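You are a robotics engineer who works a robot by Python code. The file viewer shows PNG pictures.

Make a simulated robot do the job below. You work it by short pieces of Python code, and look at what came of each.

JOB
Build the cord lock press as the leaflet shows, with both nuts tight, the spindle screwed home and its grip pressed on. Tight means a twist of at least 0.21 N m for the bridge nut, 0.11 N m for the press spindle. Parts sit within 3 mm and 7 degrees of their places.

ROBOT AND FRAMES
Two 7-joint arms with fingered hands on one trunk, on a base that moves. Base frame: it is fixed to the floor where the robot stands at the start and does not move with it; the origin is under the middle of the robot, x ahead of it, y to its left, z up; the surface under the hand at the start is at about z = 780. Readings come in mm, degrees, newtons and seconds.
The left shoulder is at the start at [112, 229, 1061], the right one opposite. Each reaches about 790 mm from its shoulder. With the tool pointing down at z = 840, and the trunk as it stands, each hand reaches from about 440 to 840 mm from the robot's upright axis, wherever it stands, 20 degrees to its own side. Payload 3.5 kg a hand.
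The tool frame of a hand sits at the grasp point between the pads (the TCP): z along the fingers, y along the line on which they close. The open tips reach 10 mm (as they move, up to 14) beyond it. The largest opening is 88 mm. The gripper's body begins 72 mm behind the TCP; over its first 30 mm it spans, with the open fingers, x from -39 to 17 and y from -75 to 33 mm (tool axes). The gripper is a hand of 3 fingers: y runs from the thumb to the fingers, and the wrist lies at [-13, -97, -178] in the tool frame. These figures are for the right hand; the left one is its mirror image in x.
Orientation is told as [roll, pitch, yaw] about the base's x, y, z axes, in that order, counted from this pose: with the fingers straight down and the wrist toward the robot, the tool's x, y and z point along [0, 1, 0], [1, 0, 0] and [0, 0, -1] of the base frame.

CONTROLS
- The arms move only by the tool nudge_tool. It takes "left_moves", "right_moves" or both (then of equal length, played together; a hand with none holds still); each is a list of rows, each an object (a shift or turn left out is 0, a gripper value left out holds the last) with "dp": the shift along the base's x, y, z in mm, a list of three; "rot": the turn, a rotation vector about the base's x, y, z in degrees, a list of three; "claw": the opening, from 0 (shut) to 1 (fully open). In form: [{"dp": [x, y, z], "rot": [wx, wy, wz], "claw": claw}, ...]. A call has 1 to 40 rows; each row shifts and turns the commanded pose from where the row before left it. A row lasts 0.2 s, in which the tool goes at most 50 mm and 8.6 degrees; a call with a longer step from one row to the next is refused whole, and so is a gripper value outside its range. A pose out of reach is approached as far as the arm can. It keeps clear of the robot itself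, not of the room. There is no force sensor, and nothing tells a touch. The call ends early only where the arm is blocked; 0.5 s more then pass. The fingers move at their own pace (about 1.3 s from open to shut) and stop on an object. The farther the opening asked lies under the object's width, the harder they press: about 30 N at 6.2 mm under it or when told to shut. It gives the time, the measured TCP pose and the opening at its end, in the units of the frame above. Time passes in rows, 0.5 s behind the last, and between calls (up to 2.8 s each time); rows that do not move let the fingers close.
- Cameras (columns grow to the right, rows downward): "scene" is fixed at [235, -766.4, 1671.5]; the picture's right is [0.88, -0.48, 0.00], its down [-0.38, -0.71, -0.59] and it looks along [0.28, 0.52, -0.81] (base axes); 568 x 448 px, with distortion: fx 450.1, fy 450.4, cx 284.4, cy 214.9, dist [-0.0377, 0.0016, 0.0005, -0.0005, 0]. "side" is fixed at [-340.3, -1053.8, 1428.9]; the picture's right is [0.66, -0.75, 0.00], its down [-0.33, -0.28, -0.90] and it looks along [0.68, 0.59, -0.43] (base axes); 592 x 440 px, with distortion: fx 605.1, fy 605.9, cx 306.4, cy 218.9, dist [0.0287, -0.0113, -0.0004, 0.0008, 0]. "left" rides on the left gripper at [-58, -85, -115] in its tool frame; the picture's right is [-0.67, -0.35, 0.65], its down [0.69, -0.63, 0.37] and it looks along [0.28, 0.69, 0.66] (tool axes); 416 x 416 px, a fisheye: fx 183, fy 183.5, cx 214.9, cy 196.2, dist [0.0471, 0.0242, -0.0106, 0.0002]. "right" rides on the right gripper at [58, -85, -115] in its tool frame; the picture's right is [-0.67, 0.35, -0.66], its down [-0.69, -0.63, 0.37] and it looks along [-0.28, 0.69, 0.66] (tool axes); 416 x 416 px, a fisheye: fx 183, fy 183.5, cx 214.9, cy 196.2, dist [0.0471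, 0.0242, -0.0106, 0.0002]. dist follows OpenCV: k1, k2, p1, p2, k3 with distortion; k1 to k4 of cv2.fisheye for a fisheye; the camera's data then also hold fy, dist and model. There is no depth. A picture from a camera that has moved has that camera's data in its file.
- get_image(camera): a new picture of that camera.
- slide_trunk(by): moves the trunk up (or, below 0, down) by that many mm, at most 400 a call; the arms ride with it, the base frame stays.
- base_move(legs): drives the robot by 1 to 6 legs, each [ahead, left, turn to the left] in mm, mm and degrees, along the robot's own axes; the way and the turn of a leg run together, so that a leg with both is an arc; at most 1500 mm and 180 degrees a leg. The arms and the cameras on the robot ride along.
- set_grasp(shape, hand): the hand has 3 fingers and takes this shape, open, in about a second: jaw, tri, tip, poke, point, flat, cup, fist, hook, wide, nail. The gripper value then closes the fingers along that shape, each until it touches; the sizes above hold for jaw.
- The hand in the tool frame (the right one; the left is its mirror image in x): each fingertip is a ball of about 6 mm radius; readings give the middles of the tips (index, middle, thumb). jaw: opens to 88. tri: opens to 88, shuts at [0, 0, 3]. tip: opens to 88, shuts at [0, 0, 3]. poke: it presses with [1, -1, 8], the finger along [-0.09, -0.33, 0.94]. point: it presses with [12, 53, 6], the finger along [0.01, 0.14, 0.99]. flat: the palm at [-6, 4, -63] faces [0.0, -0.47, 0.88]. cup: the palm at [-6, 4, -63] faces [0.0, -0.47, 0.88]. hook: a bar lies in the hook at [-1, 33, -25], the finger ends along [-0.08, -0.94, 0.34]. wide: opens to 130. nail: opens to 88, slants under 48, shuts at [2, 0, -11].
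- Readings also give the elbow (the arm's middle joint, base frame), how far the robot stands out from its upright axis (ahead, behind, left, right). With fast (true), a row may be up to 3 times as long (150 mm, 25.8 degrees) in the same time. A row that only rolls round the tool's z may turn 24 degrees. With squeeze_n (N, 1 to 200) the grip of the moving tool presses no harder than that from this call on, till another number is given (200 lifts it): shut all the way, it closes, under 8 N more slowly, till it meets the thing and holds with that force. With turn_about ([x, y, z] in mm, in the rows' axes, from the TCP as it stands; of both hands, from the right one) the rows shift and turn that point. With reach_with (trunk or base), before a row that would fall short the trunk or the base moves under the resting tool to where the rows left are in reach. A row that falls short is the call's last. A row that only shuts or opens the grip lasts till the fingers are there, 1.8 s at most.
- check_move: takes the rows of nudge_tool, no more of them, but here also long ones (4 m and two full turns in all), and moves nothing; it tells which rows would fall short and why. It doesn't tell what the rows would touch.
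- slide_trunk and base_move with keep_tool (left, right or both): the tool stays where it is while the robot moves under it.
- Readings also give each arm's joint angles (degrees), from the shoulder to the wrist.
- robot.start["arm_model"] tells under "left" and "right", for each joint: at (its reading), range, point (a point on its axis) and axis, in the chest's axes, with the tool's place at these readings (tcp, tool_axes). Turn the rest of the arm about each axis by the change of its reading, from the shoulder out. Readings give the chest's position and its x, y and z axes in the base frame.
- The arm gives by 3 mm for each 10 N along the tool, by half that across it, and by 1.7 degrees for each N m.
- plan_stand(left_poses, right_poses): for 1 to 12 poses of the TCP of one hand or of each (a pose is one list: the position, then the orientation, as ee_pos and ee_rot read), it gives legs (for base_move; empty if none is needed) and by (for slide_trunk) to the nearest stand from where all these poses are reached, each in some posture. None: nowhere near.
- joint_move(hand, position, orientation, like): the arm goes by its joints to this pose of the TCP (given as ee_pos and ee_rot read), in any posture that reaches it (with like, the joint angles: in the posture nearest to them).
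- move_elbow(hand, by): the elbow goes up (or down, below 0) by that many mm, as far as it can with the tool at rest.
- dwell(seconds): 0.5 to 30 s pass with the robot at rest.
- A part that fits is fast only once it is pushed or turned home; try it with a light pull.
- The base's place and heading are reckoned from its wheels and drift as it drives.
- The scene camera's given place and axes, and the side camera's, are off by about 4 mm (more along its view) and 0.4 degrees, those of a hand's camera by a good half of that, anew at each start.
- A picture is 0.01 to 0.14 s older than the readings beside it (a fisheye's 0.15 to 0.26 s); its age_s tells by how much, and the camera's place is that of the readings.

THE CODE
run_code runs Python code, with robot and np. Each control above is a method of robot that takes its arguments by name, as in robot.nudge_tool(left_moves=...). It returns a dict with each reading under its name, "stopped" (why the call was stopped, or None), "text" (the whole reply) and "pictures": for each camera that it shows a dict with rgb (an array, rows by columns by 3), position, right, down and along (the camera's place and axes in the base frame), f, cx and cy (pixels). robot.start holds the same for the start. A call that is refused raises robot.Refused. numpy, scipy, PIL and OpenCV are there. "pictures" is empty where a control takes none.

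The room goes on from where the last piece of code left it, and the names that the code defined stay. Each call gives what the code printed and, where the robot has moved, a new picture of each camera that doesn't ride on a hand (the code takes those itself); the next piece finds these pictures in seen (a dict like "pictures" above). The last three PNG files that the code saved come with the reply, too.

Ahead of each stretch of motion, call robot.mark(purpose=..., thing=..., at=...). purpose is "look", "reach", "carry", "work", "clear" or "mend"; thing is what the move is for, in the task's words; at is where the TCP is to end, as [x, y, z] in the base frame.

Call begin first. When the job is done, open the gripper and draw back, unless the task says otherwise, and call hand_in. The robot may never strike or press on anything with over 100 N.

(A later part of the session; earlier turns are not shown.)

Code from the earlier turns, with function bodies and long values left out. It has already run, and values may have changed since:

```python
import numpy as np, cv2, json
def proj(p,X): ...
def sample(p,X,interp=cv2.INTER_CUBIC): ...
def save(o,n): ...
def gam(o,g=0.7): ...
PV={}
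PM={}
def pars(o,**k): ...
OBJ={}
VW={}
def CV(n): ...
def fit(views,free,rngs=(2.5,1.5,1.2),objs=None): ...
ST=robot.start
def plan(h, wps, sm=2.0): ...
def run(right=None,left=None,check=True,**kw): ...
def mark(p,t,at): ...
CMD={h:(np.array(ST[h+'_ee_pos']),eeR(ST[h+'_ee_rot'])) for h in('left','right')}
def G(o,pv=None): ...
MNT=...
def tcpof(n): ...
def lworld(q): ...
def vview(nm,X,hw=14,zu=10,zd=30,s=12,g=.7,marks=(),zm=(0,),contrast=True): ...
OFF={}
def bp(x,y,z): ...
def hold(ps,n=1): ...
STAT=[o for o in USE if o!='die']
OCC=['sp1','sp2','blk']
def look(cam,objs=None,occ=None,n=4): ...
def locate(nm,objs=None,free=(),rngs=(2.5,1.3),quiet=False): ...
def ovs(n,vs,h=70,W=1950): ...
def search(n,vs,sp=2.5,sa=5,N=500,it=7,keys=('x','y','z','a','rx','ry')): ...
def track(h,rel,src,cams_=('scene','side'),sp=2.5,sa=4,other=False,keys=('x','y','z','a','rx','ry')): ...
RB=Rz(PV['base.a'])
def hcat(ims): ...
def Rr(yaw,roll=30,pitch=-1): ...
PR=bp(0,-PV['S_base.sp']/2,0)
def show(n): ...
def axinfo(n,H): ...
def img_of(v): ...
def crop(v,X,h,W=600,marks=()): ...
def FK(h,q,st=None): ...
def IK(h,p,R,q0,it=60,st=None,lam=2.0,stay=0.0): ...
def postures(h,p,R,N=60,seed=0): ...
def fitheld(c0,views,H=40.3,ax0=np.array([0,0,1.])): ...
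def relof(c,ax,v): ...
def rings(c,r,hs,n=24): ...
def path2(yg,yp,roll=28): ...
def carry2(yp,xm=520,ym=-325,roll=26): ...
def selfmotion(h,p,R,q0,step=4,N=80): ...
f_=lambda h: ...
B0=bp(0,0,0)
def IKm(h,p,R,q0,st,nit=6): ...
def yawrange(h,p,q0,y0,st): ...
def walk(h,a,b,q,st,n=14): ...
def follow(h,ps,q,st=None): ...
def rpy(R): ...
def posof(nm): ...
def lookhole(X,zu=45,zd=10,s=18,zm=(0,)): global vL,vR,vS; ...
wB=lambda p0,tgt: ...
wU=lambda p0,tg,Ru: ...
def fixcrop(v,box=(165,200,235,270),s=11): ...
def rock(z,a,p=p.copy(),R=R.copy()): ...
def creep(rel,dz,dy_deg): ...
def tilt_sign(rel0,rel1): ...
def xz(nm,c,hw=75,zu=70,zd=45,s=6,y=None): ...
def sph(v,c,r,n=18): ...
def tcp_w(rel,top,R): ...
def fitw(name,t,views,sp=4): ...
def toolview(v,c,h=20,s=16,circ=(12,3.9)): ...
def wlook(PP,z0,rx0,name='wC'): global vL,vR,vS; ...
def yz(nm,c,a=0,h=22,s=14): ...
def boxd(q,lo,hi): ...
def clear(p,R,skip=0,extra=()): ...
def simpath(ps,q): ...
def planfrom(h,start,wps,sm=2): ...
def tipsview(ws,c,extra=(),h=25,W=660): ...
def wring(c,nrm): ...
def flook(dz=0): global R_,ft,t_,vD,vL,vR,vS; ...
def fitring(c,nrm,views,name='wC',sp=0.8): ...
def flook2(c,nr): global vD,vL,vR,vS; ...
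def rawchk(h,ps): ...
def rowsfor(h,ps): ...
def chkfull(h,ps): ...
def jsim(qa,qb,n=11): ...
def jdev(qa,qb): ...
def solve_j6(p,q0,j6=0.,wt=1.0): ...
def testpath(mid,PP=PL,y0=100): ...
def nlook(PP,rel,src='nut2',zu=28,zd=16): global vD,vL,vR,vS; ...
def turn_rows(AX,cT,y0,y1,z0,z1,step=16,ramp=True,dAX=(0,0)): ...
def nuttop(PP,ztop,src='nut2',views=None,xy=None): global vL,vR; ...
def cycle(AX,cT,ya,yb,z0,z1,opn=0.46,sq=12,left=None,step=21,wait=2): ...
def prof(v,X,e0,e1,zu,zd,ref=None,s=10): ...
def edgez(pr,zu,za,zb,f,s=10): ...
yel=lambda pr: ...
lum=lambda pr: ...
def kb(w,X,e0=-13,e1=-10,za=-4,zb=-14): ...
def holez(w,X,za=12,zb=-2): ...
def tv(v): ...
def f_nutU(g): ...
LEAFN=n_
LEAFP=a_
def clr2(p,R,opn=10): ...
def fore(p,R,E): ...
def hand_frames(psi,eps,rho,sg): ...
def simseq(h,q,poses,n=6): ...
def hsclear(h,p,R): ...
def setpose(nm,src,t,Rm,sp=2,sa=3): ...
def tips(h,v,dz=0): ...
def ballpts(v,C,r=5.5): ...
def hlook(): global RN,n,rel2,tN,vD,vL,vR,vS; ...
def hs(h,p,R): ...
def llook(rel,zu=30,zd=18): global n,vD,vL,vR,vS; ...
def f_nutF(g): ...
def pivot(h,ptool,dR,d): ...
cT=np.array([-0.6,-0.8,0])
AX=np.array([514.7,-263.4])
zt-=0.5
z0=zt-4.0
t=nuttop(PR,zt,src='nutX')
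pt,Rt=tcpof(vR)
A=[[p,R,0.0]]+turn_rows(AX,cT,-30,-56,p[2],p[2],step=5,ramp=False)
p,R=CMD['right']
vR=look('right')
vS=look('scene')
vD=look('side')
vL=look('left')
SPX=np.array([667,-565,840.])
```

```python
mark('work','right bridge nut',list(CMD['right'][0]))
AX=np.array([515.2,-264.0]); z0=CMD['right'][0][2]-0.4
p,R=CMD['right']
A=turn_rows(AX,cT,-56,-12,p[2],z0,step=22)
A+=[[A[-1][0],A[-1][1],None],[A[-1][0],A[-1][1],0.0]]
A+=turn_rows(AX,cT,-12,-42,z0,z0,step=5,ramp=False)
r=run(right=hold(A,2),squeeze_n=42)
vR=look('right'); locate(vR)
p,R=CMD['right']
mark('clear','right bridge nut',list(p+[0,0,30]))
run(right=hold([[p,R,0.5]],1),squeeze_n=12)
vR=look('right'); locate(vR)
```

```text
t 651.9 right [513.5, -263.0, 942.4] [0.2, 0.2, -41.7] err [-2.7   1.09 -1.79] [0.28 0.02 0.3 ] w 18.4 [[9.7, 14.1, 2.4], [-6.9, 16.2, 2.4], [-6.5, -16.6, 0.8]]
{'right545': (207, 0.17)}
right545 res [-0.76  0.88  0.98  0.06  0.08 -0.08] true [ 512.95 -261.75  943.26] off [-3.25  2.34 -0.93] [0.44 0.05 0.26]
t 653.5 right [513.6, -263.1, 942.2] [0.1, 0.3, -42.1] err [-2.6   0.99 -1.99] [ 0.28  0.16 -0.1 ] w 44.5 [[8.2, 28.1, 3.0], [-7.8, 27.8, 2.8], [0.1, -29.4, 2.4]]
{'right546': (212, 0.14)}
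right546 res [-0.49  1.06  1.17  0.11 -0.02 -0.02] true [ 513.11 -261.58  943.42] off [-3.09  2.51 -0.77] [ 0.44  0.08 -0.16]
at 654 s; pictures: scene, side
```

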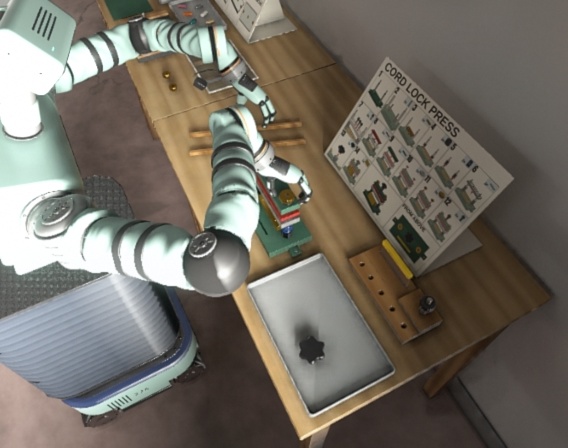

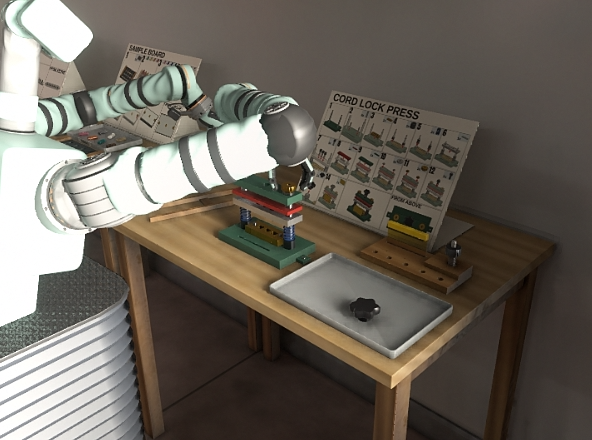

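```python
def f_spin(g):
    return [('cyl',0,0,g['r'],-g['H'],0,dict(bot=1,ns=5,nc=28)),('cyl',0,0,g['rs'],0,g['hs'],dict(bot=0,top=2,ns=5,nc=14)),('cyl',0,0,g['rk'],-g['H']-g['L'],-g['H'],dict(bot=int(g['bot']),top=0,ns=int(g['ns']),nc=14))]
pars('S_spin',r=(16,1),H=(18,2),rs=(6,1),hs=(14,2),rk=(8,1),L=(19,1e-3),bot=(0.01,1e-6),ns=(7.01,1e-6))
OBJ['spin']=(f_spin,'S_spin'); pars('spin',x=(667,3),y=(-565,3),z=(848,3))
ws=[vS,vD,'right213','right255','right176','right270']
for w in ws: VW[w]['objs']=list(VW[w]['objs'])+['spin']
search('spin',ws,sp=3,sa=0,keys=('x','y','z')) if False else None
fit(ws,['spin','S_spin'],(3,2.5,1.5,1.2),['spin']); show('spin'); show('S_spin')
save(gam(ovs('spin',ws[:3],42),.7),'a.png'); save(gam(ovs('spin',ws[3:],42),.7),'b.png')
def leafcrop(v,u0,v0,w,h,s=10):
    i,j=np.meshgrid(np.arange(w*s)/s+u0,np.arange(h*s)/s+v0); return sample(CV(v),lworld(np.stack([i,j],-1)))
o=[leafcrop('right471',340,120,80,90,8),leafcrop('right511',5,205,70,90,8),leafcrop('right471',150,205,110,90,8)]
save(hcat([gam(np.clip(x.astype(float)*255/np.percentile(x,99),0,255),.8) for x in o]),'c.png')
```

```text
{'scene542': (66, 0.31), 'side543': (74, 0.4), 'right213': (65, 0.38), 'right255': (59, 0.29), 'right176': (60, 0.4), 'right270': (67, 0.46)}
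spin {'x': 668.14, 'y': -568.23, 'z': 848.04}
S_spin {'r': 14.66, 'H': 17.01, 'rs': 5.22, 'hs': 13.07, 'rk': 8.41, 'L': 19.0, 'bot': 0.01, 'ns': 7.01}
at 654 s; pictures: a.png, b.png
```

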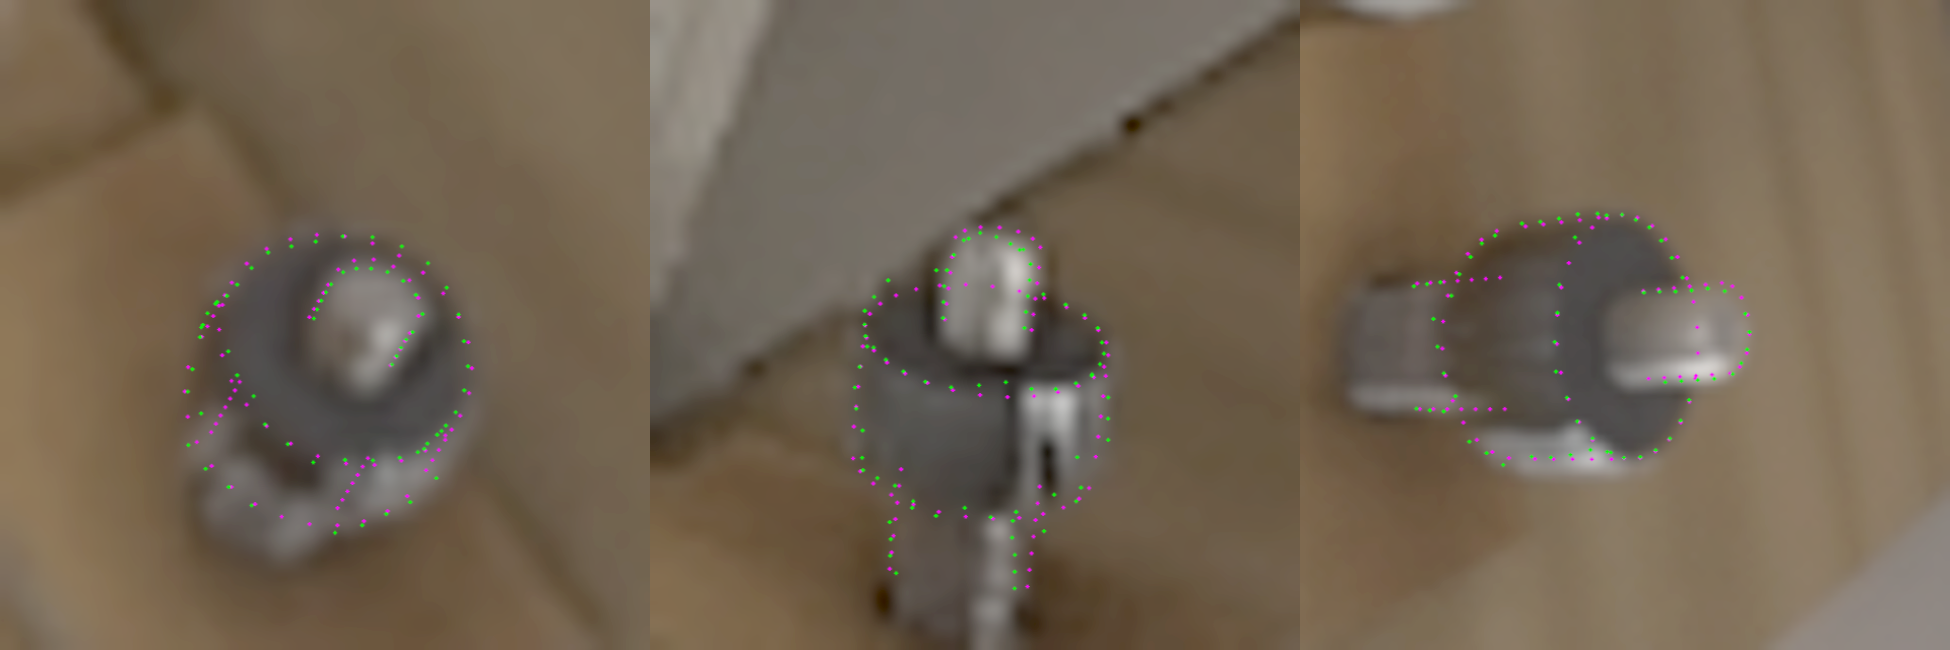

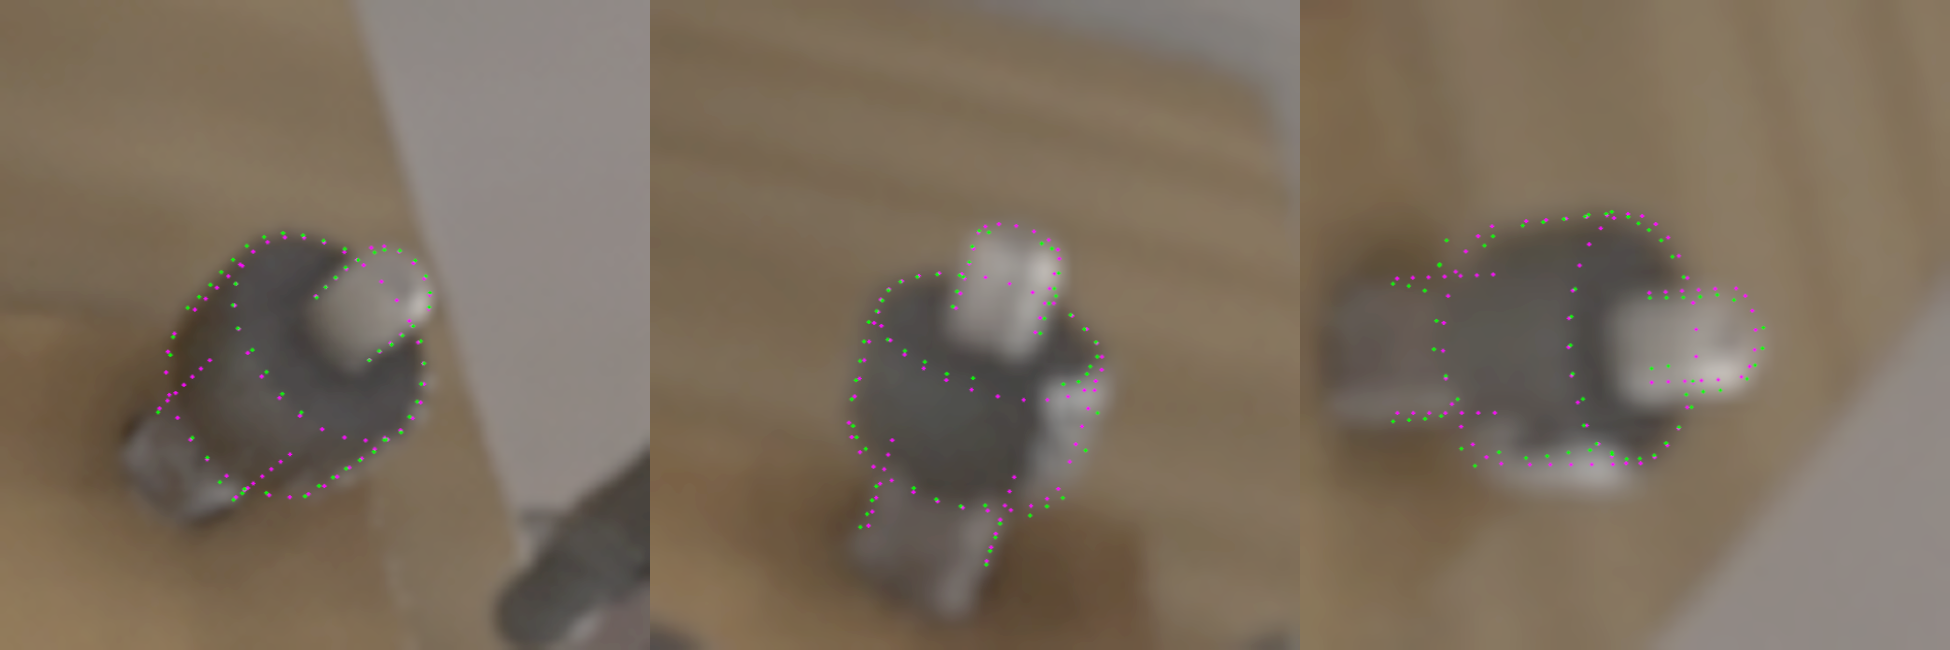

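```python
def nice(x): return gam(np.clip(x.astype(float)*255/np.percentile(x,99),0,255),.8)
def bestview(u,v):
    X=lworld(np.array([u,v],float)); out=[]
    for k,w in VW.items():
        if w['cam'] in MNT:
            try:
                q=CV(k); d=X-q['position']; dn=np.linalg.norm(d); uv=proj(q,X[None])[0]
                if d@q['along']/dn>0.55: out.append((dn/np.sqrt(abs(d@LEAFN)/dn),k))
            except Exception as e: pass
    return [k for _,k in sorted(out)]
for (u,v) in ((378,165),(40,250),(108,250)): print(bestview(u,v)[:12])
bv=bestview(378,165)
save(hcat([nice(leafcrop(k,340,118,76,92,6)) for k in bv[:4]]),'a.png')
bv=bestview(75,250)
save(hcat([nice(leafcrop(k,4,205,140,92,4.5)) for k in bv[:3]]),'b.png')
save(hcat([nice(leafcrop('right471',145,205,270,92,7))]),'c.png')
```

```text
['cright8', 'right8', 'cright10', 'right10', 'cright12', 'right12', 'cright5', 'right5', 'cright53', 'right53', 'cright47', 'right47']
['left305', 'left306', 'left304', 'left272', 'left271', 'left269', 'right427', 'right444', 'right441', 'right438', 'right436', 'right433']
['right344', 'right345', 'right348', 'right347', 'right346', 'left305', 'right530', 'right534', 'right338', 'right341', 'right340', 'right339']
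at 654 s; pictures: a.png, b.png, c.png
```

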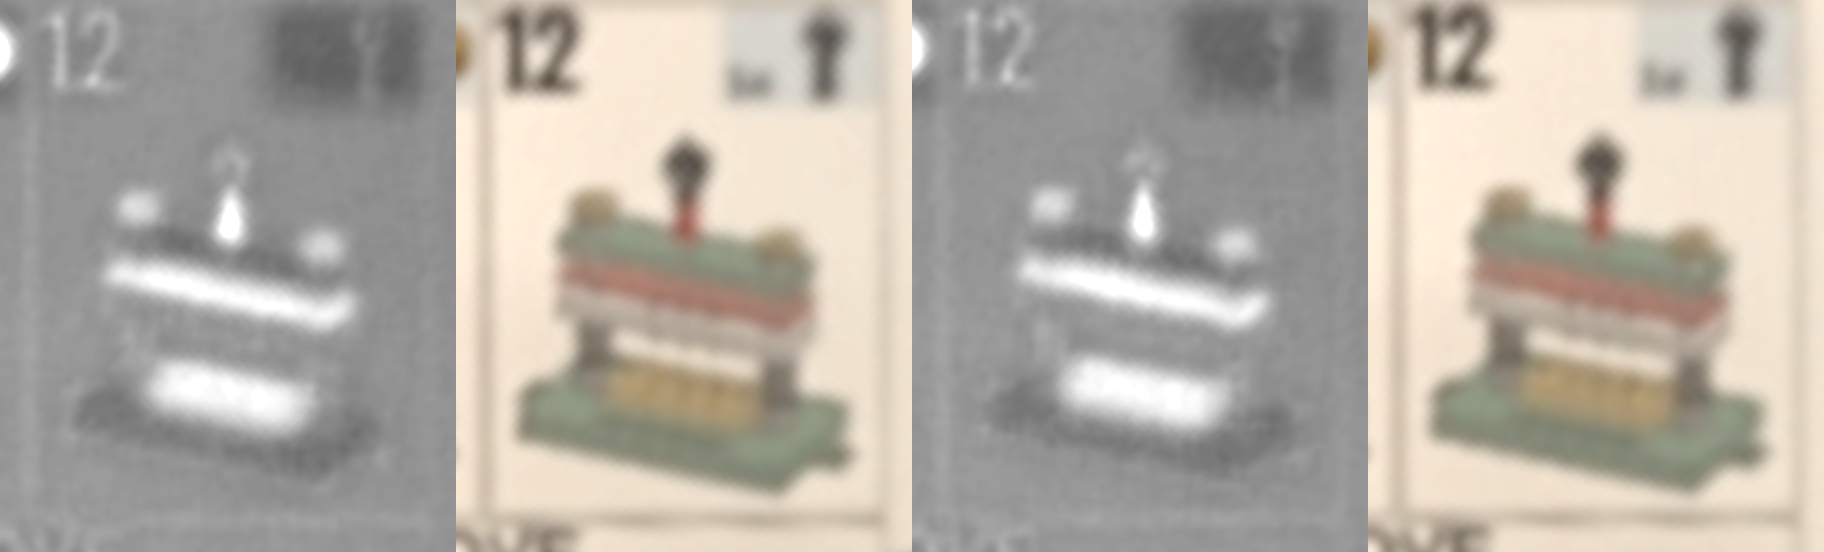

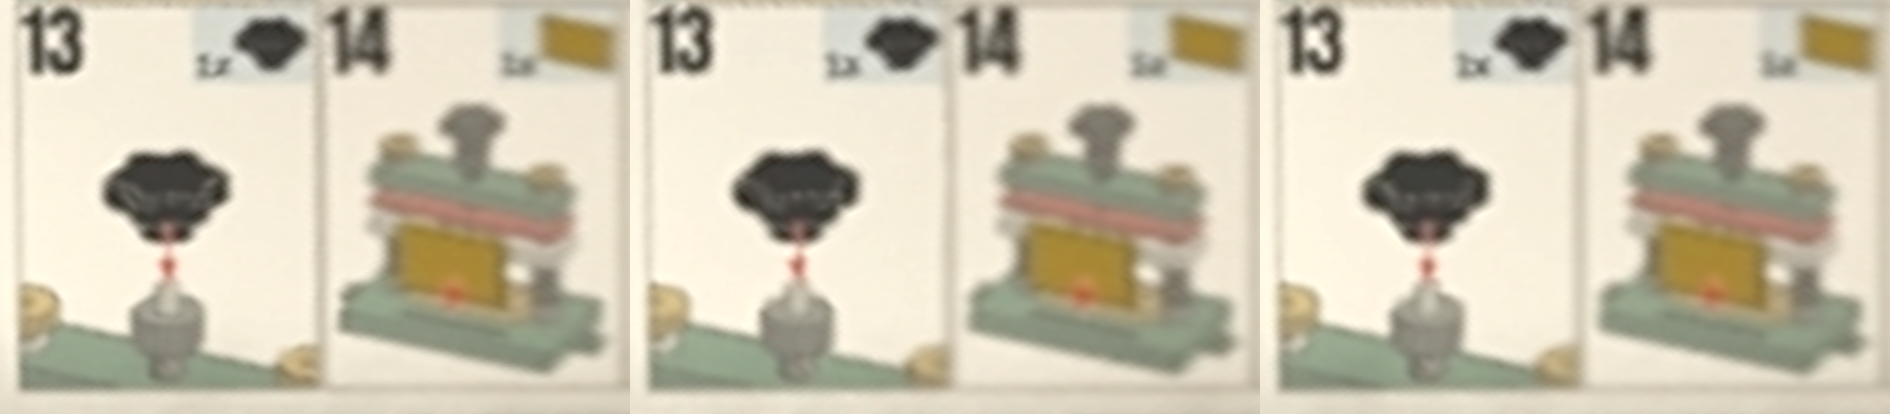

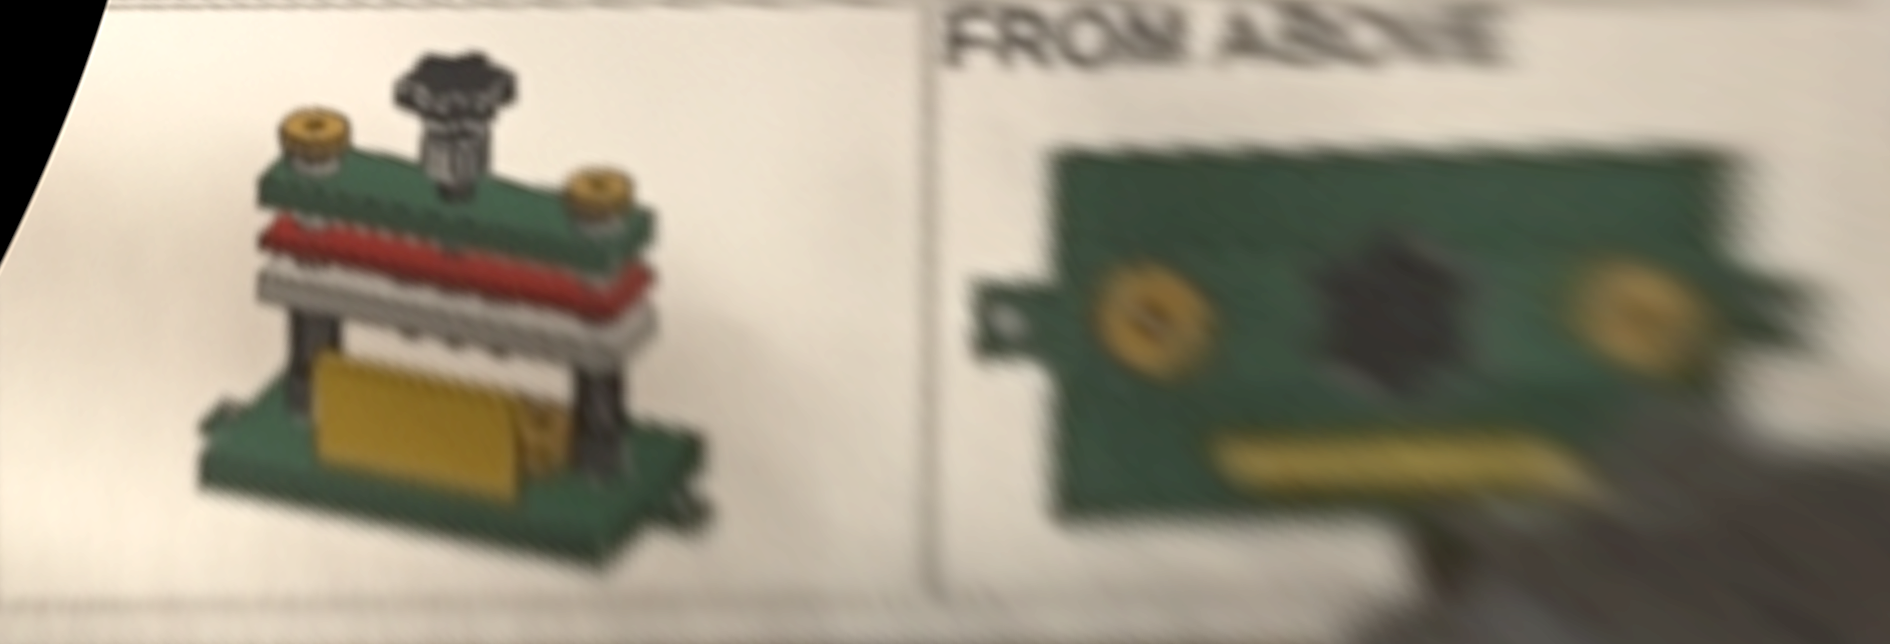

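```python
p,R=CMD['right']
SP0=posof('spin')+[-0.2,-0.4,0]; Rg=Rr(-22,0,0)
pg=SP0-Rg@np.array([-0.6,-0.3,-9.0]); o=np.array([-2.0,2.0,-2.0])
wps=[(p+[0,-2,32],R,15),(np.array([600,-420,975.]),Rr(-32,0,0),38),(pg-o+[-8,16,80],Rg,36),(pg-o+[0,0,34],Rg,16)]
ps=plan('right',wps); print(len(ps),[clr2(a,b,20)[0] for a,b,c in ps[-6::2]],clr2(pg,Rg,20)); print(chkfull('right',ps+[[pg-o,Rg,None]]))
mark('reach','press spindle',list(pg))
run(right=hold(ps,3))
print(ST['right_joint angles'],ST['right_elbow'])
vR=look('right',objs=['guard','spin'],occ=[]); locate(vR,objs=['guard'])
vS=look('scene'); vD=look('side')
save(hcat([cv2.resize(gam(img_of(vR),.7),(832,832),interpolation=cv2.INTER_CUBIC),cv2.resize(gam(ovs('spin',[vR],42),.7),(832,832))]),'a.png')
```

```text
17 [{'leaf': 90.5, 'guard': 80.4, 'blk': 122.6}, {'leaf': 64.5, 'guard': 68.5, 'blk': 96.0}, {'leaf': 48.7, 'guard': 59.0, 'blk': 72.1}] ({'leaf': 30.0, 'guard': 50.9, 'blk': 32.2}, (np.float64(51.7), 'table', (0, -7, -1)))
every row is in reach
right fingertips at the last pose, as now bent (base frame): [[696.0, -572.0, 836.0], [690.0, -586.0, 836.0], [640.0, -558.0, 836.0]]
t 657.6 right [667.9, -568.1, 872.9] [0.0, 0.0, -22.1] err [-2.54  2.09 -2.14] [ 0.   0.  -0.1] w 44.1 [[8.2, 28.1, 3.0], [-7.2, 27.9, 3.0], [0.1, -29.4, 2.4]]
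[88.6, 82.5, -76.2, 56.5, 105.0, -59.0, 36.7] [287.6, -483.3, 1068.6]
{'right547': (80, 0.36)}
right547 res [-0.54  1.46  0.44  0.01  0.1   0.05] true [ 667.41 -566.86  873.81] off [-3.03  3.32 -1.23] [ 0.04  0.13 -0.03]
at 658 s; pictures: scene, side, a.png
```

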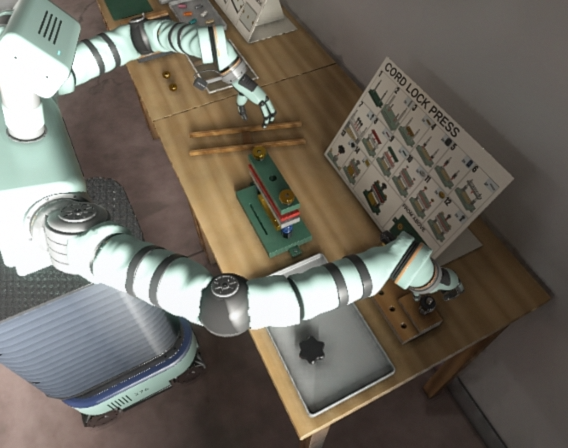

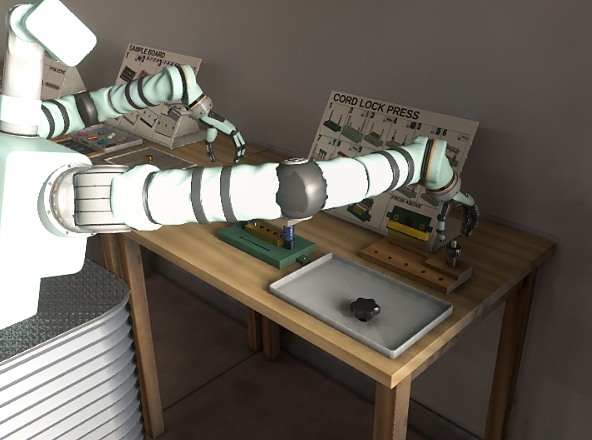

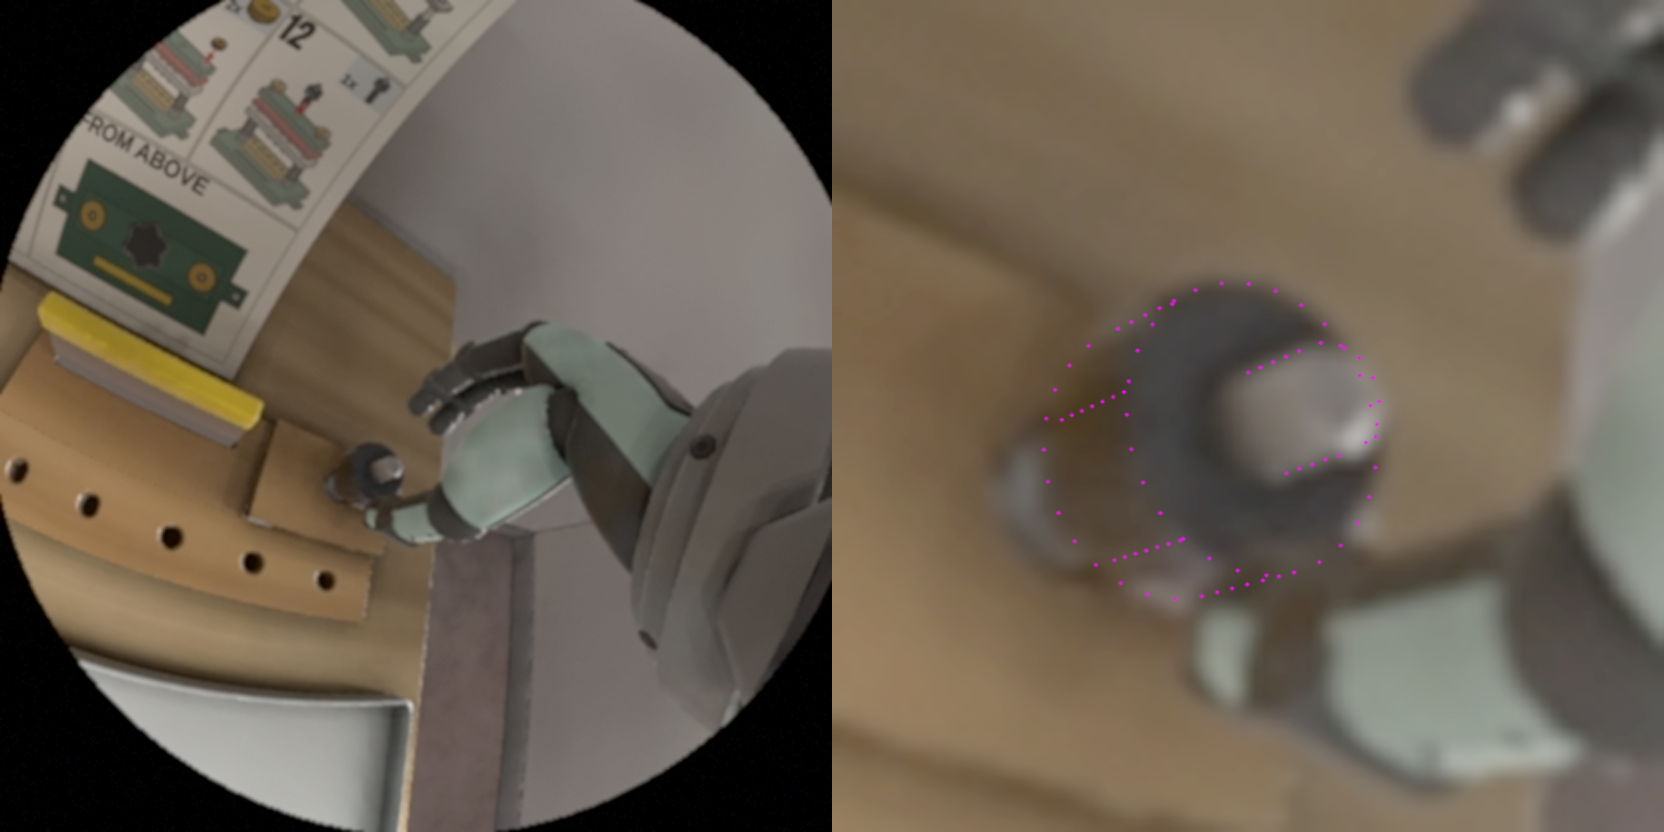

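```python
locate(vR,objs=['guard','spin']); pt,Rt=tcpof(vR); it=Rt.T@(posof('spin')-pt); print('spindle in tool',it)
vFA=vR
p,R=CMD['right']
pc=p+R@(it-np.array([-0.3,-0.3,-9.0]))
run(right=hold(plan('right',[(pc+[0,0,14],R,11),(pc,R,6)],1.0),2))
vR=look('right',objs=['guard','spin'],occ=[]); locate(vR,objs=['guard','spin']); pt,Rt=tcpof(vR); it=Rt.T@(posof('spin')-pt); print('spindle in tool',it)
vS=look('scene'); vD=look('side')
save(gam(ovs('spin',[vR,vS,vD],42),.7),'a.png')
save(nice(leafcrop(vFA,278,205,140,92,10)),'b.png')
```

```text
{'right547': (130, 0.34)}
right547 res [-0.56  1.66  0.37  0.02  0.11  0.03] true [ 667.4  -566.66  873.74] off [-3.05  3.52 -1.3 ] [ 0.05  0.13 -0.05]
spindle in tool [-1.17  1.34 25.7 ]
t 659.3 right [668.5, -570.0, 838.3] [0.0, 0.2, -22.0] err [-3.14  1.61 -2.04] [ 0.07  0.19 -0.  ] w 44.1 [[8.2, 28.1, 3.0], [-7.2, 27.9, 3.0], [0.1, -29.4, 2.4]]
{'right550': (109, 0.4)}
right550 res [-0.45  0.6   0.35 -0.01  0.03  0.  ] true [ 668.84 -569.04  838.4 ] off [-2.8   2.56 -1.94] [ 0.08  0.2  -0.04]
spindle in tool [ 0.49 -0.99 -9.63]
at 659 s; pictures: scene, side, a.png, b.png
```

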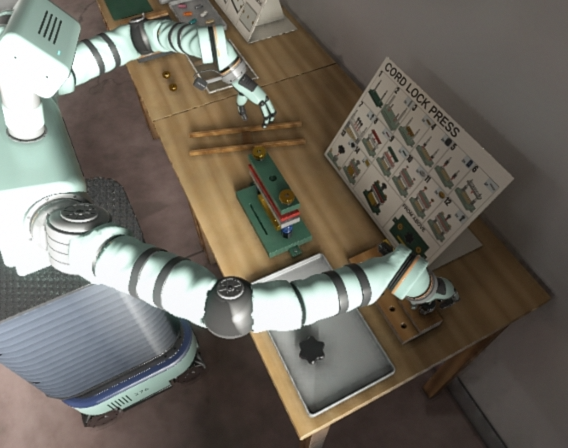

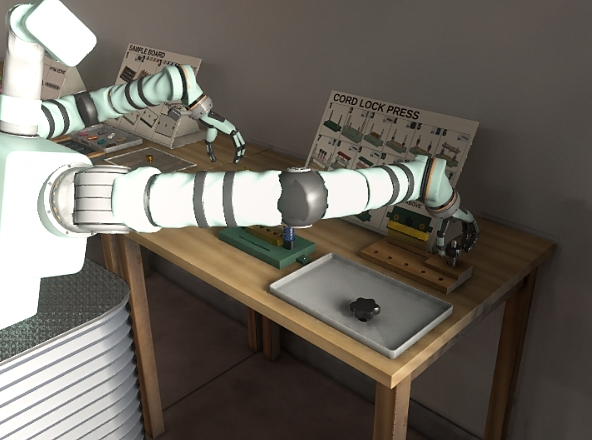

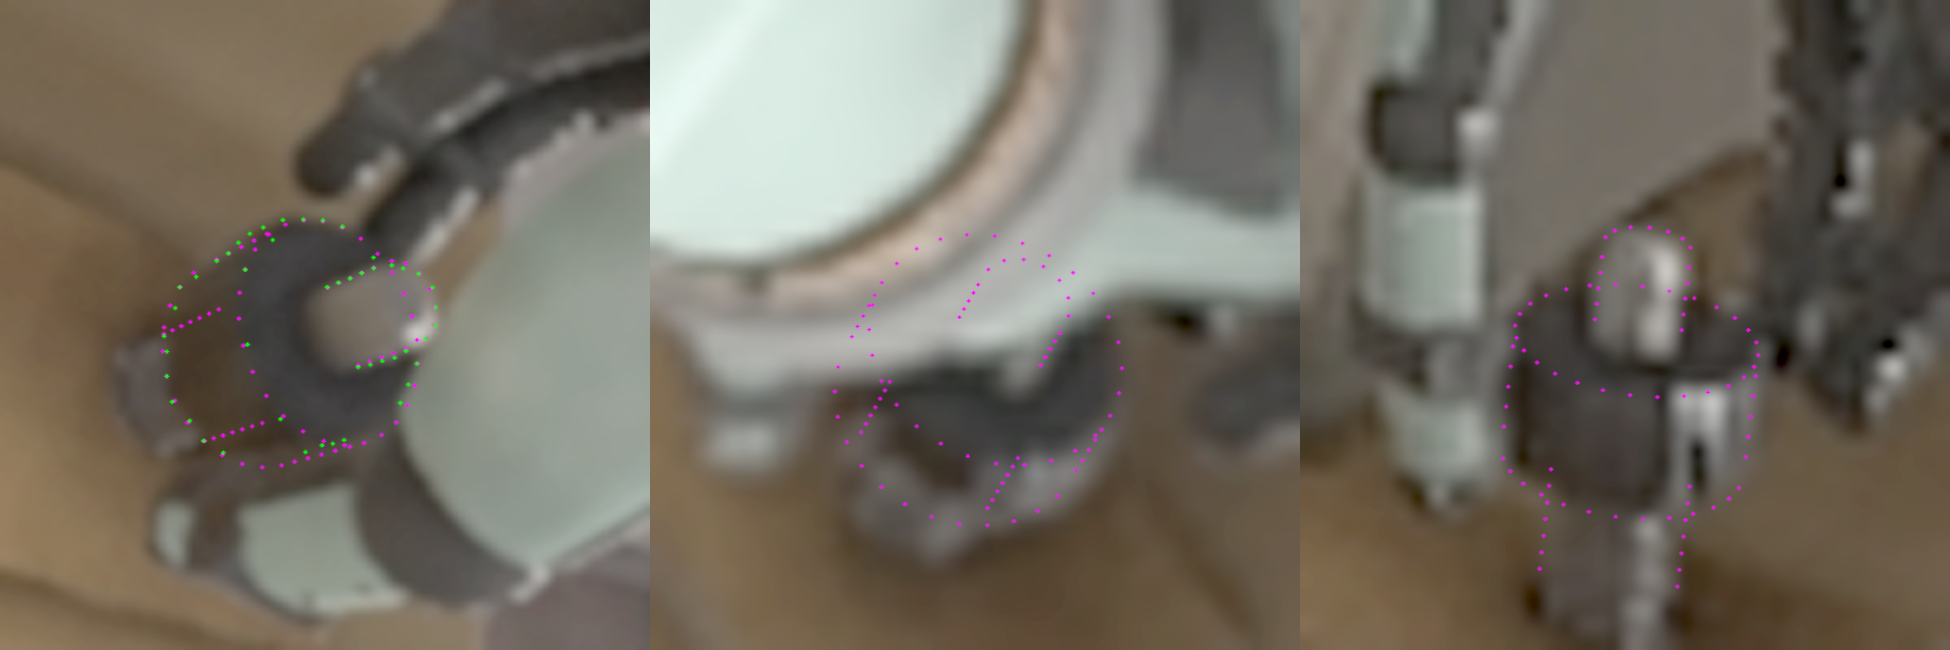

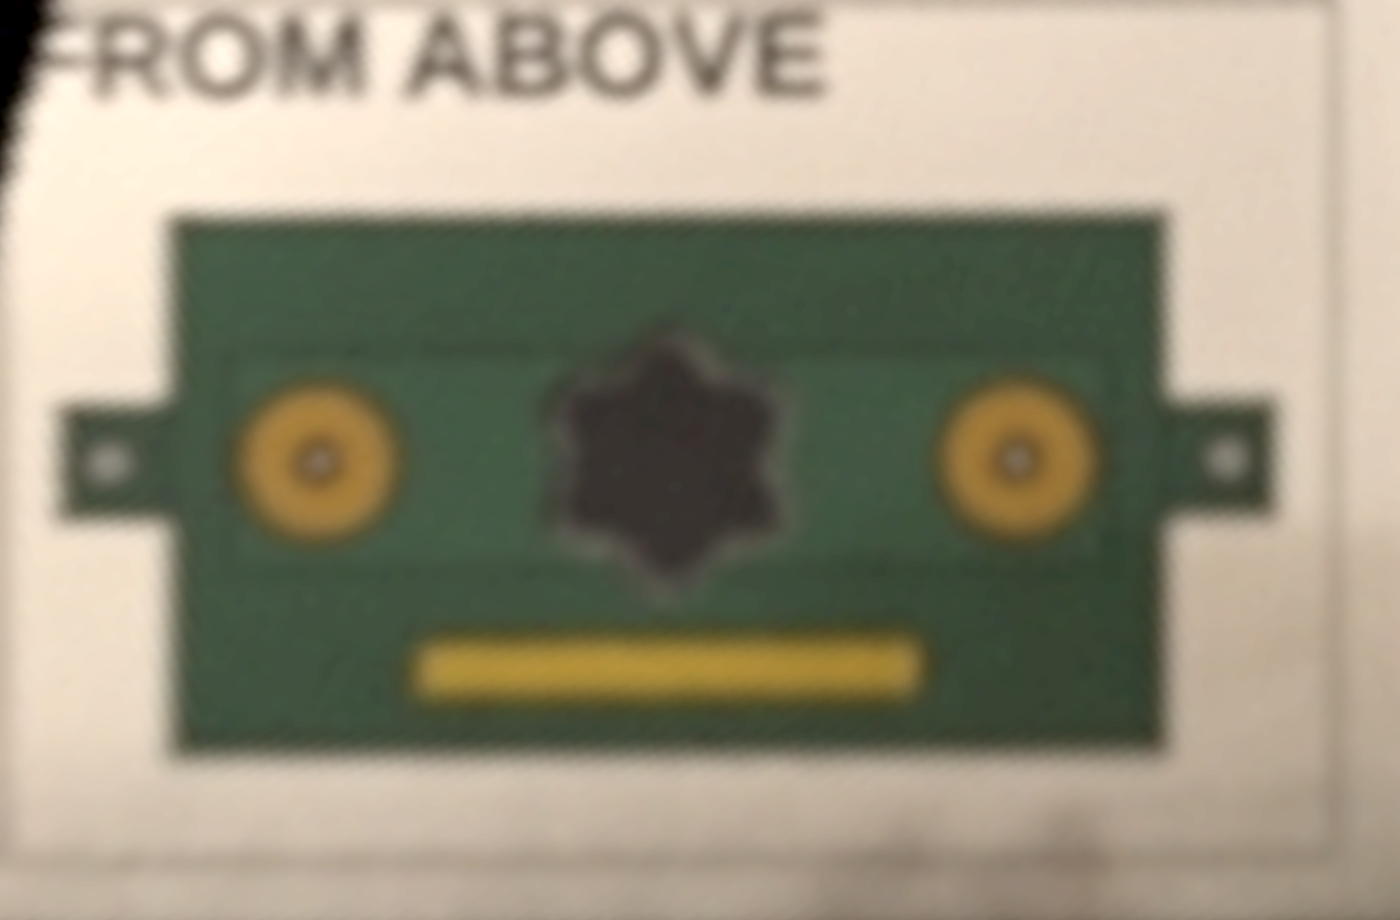

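```python
p,R=CMD['right']
p1=p+R@np.array([0.6,-0.5,-0.3])
run(right=hold([[p1,R,None],[p1,R,0.0]],1),squeeze_n=16)
mark('carry','press spindle',list(bp(0,0,125+40)))
run(right=hold([[p1+[0,0,dz],R,None] for dz in (2,6,12,19,27,35,42,46)],3))
rel=(np.array([-0.3,-0.4,-9.3]),R.T@np.eye(3))
STs=STAT[:]; STAT[:]=['guard']; OCs=OCC[:]; OCC[:]=[]
n,vs,rel=track('right',rel,'spin',sp=1.5,sa=3,keys=('x','y','z','rx','ry'),other=False)
STAT[:]=STs; OCC[:]=OCs
vR,vS,vD=vs
save(gam(ovs(n,vs,70),.7),'a.png')
t=posof(n)
save(hcat([vview(w,t,hw=22,zu=20,zd=80,s=9,marks=(-8,8),zm=(0,-17.5,-50,-60,-70)) for w in vs]),'b.png')
```

```text
t 661.0 right [668.3, -568.7, 838.0] [0.0, 0.1, -22.0] err [-3.1   2.16 -2.64] [ 0.04  0.09 -0.  ] w 25.4 [[7.2, 18.4, 4.4], [-8.2, 18.1, 2.6], [0.0, -18.8, 2.5]]
t 663.3 right [669.3, -569.4, 884.2] [0.0, 0.2, -22.1] err [-2.1   1.46 -2.44] [ 0.08  0.19 -0.1 ] w 22.5 [[7.2, 18.4, 4.4], [-8.2, 18.1, 2.6], [0.0, -18.8, 2.5]]
{'right553': (70, 0.3)}
right553 res [-1.53  0.63  0.33  0.04  0.07  0.02] true [ 667.95 -568.64  885.29] off [-3.45  2.22 -1.35] [ 0.14  0.19 -0.1 ]
{'right553': (39, 0.32), 'side555': (49, 0.15)}
spin_553 {'x': 668.37, 'y': -568.45, 'z': 894.99, 'a': -0.1, 'rx': -1.97, 'ry': 0.24}
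in tool [ 0.34  0.28 -9.7 ] [ -0.36  -2.09 -21.99] {'right553': 39, 'scene554': 0, 'side555': 49}
at 663 s; pictures: scene, side, a.png, b.png
```

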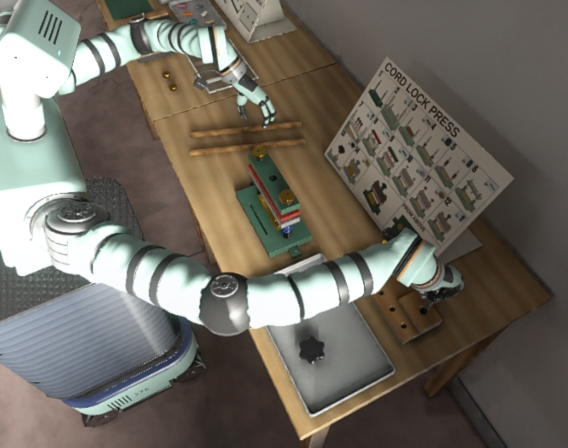

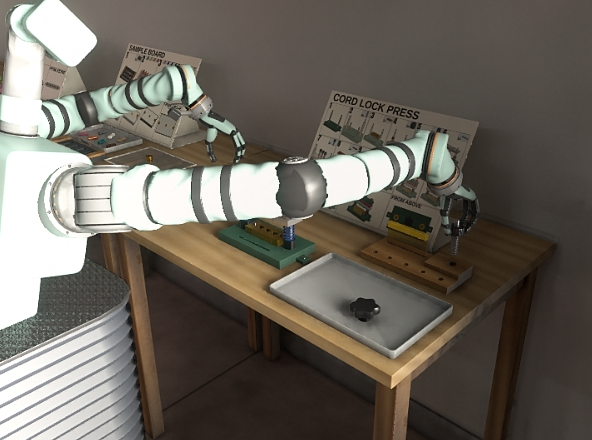

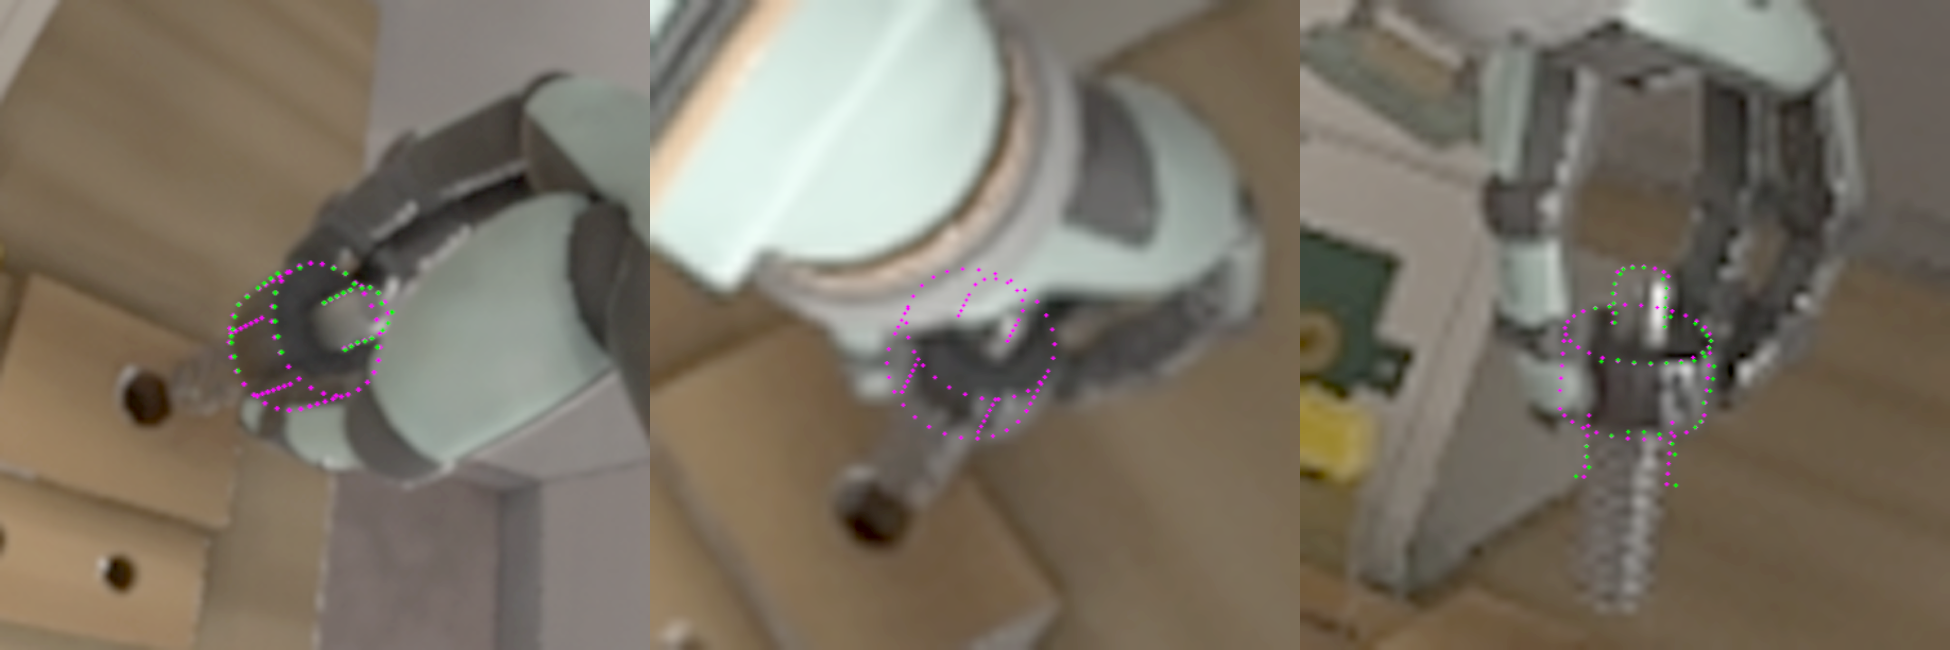

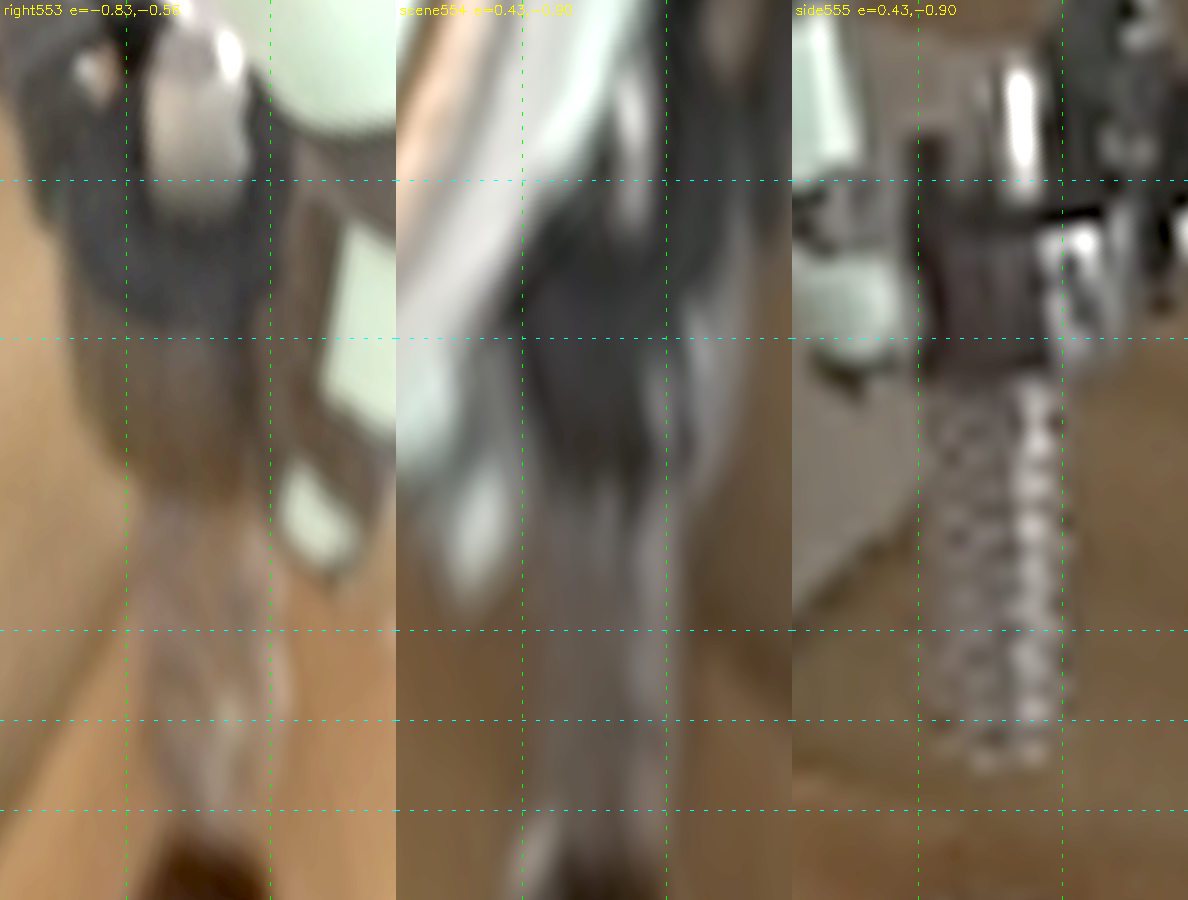

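```python
PV['S_spin.L']=PM['S_spin.L']=43.0; PV['S_spin.ns']=PM['S_spin.ns']=12.01; PV['S_spin.rk']=PM['S_spin.rk']=8.0; PV['S_spin.r']=PM['S_spin.r']=15.0
print({k:round(v,2) for k,v in G('brP').items()},OBJ['brP'][1],{k:round(v,2) for k,v in G(OBJ['brP'][1]).items()})
HC=posof('brP'); print(HC,bp(0,0,125))
p,R=CMD['right']; Rh=Rr(35,0,0); o=np.array([-2.0,1.8,-1.5])
ph=HC+[0,0,9+62.5]-Rh@rel[0]-o
wps=[(p+[-8,12,55],Rr(-19,0,0),18),(np.array([600,-400,1025.]),Rr(5,0,0),28),(ph+[14,-50,42],Rr(30,0,0),28),(ph+[0,-3,18],Rh,16),(ph,Rh,8)]
ps=plan('right',wps)
def tipclear(p_,R_,L=53.5):
    X=p_+R_@np.array([0,0,L]); q=RB.T@(X-B0)
    return round(min(boxd(q,(-22,-90,0),(22,90,125)),boxd(q,(-15,-85,125),(15,-55,145)),boxd(q,(-15,55,125),(15,85,145)),boxd(X,(668,-506,790),(683,-404,852)),(X-LEAFP)@LEAFN),1)
print(len(ps),[tipclear(a,b) for a,b,c in ps]); print(chkfull('right',ps))
X2,r2=hs('left',*CMD['left']); X1,r1=hs('right',ph,Rr(-62,0,0)); print('hands',(np.linalg.norm(X1[:,None]-X2[None],axis=2)-r1[:,None]-r2[None]).min())
```

```text
{'x': np.float64(515.99), 'y': np.float64(-192.31), 'z': np.float64(928.9), 'a': np.float64(-2.26), 'rx': np.float64(0.15), 'ry': np.float64(-0.41)} S_bridge {'W': np.float64(43.49), 'L': np.float64(174.38), 'H': np.float64(15.66), 'sp': np.float64(140.72), 'r': np.float64(3.88), 'rc': np.float64(7.43)}
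[ 515.99 -192.31  928.9 ] [ 515.59 -192.37  928.88]
24 [np.float64(59.6), np.float64(61.1), np.float64(59.4), np.float64(59.4), np.float64(58.2), np.float64(62.7), np.float64(76.3), np.float64(91.1), np.float64(106.1), np.float64(121.1), np.float64(134.2), np.float64(117.5), np.float64(93.4), np.float64(68.6), np.float64(46.9), np.float64(35.1), np.float64(30.9), np.float64(29.5), np.float64(33.6), np.float64(32.5), np.float64(25.2), np.float64(17.5), np.float64(12.0), np.float64(9.8)]
every row is in reach
right fingertips at the last pose, as now bent (base frame): [[525.0, -177.0, 986.0], [534.0, -189.0, 987.0], [499.0, -204.0, 988.0]]
hands 85.24284805892452
at 663 s; pictures: scene, side
```

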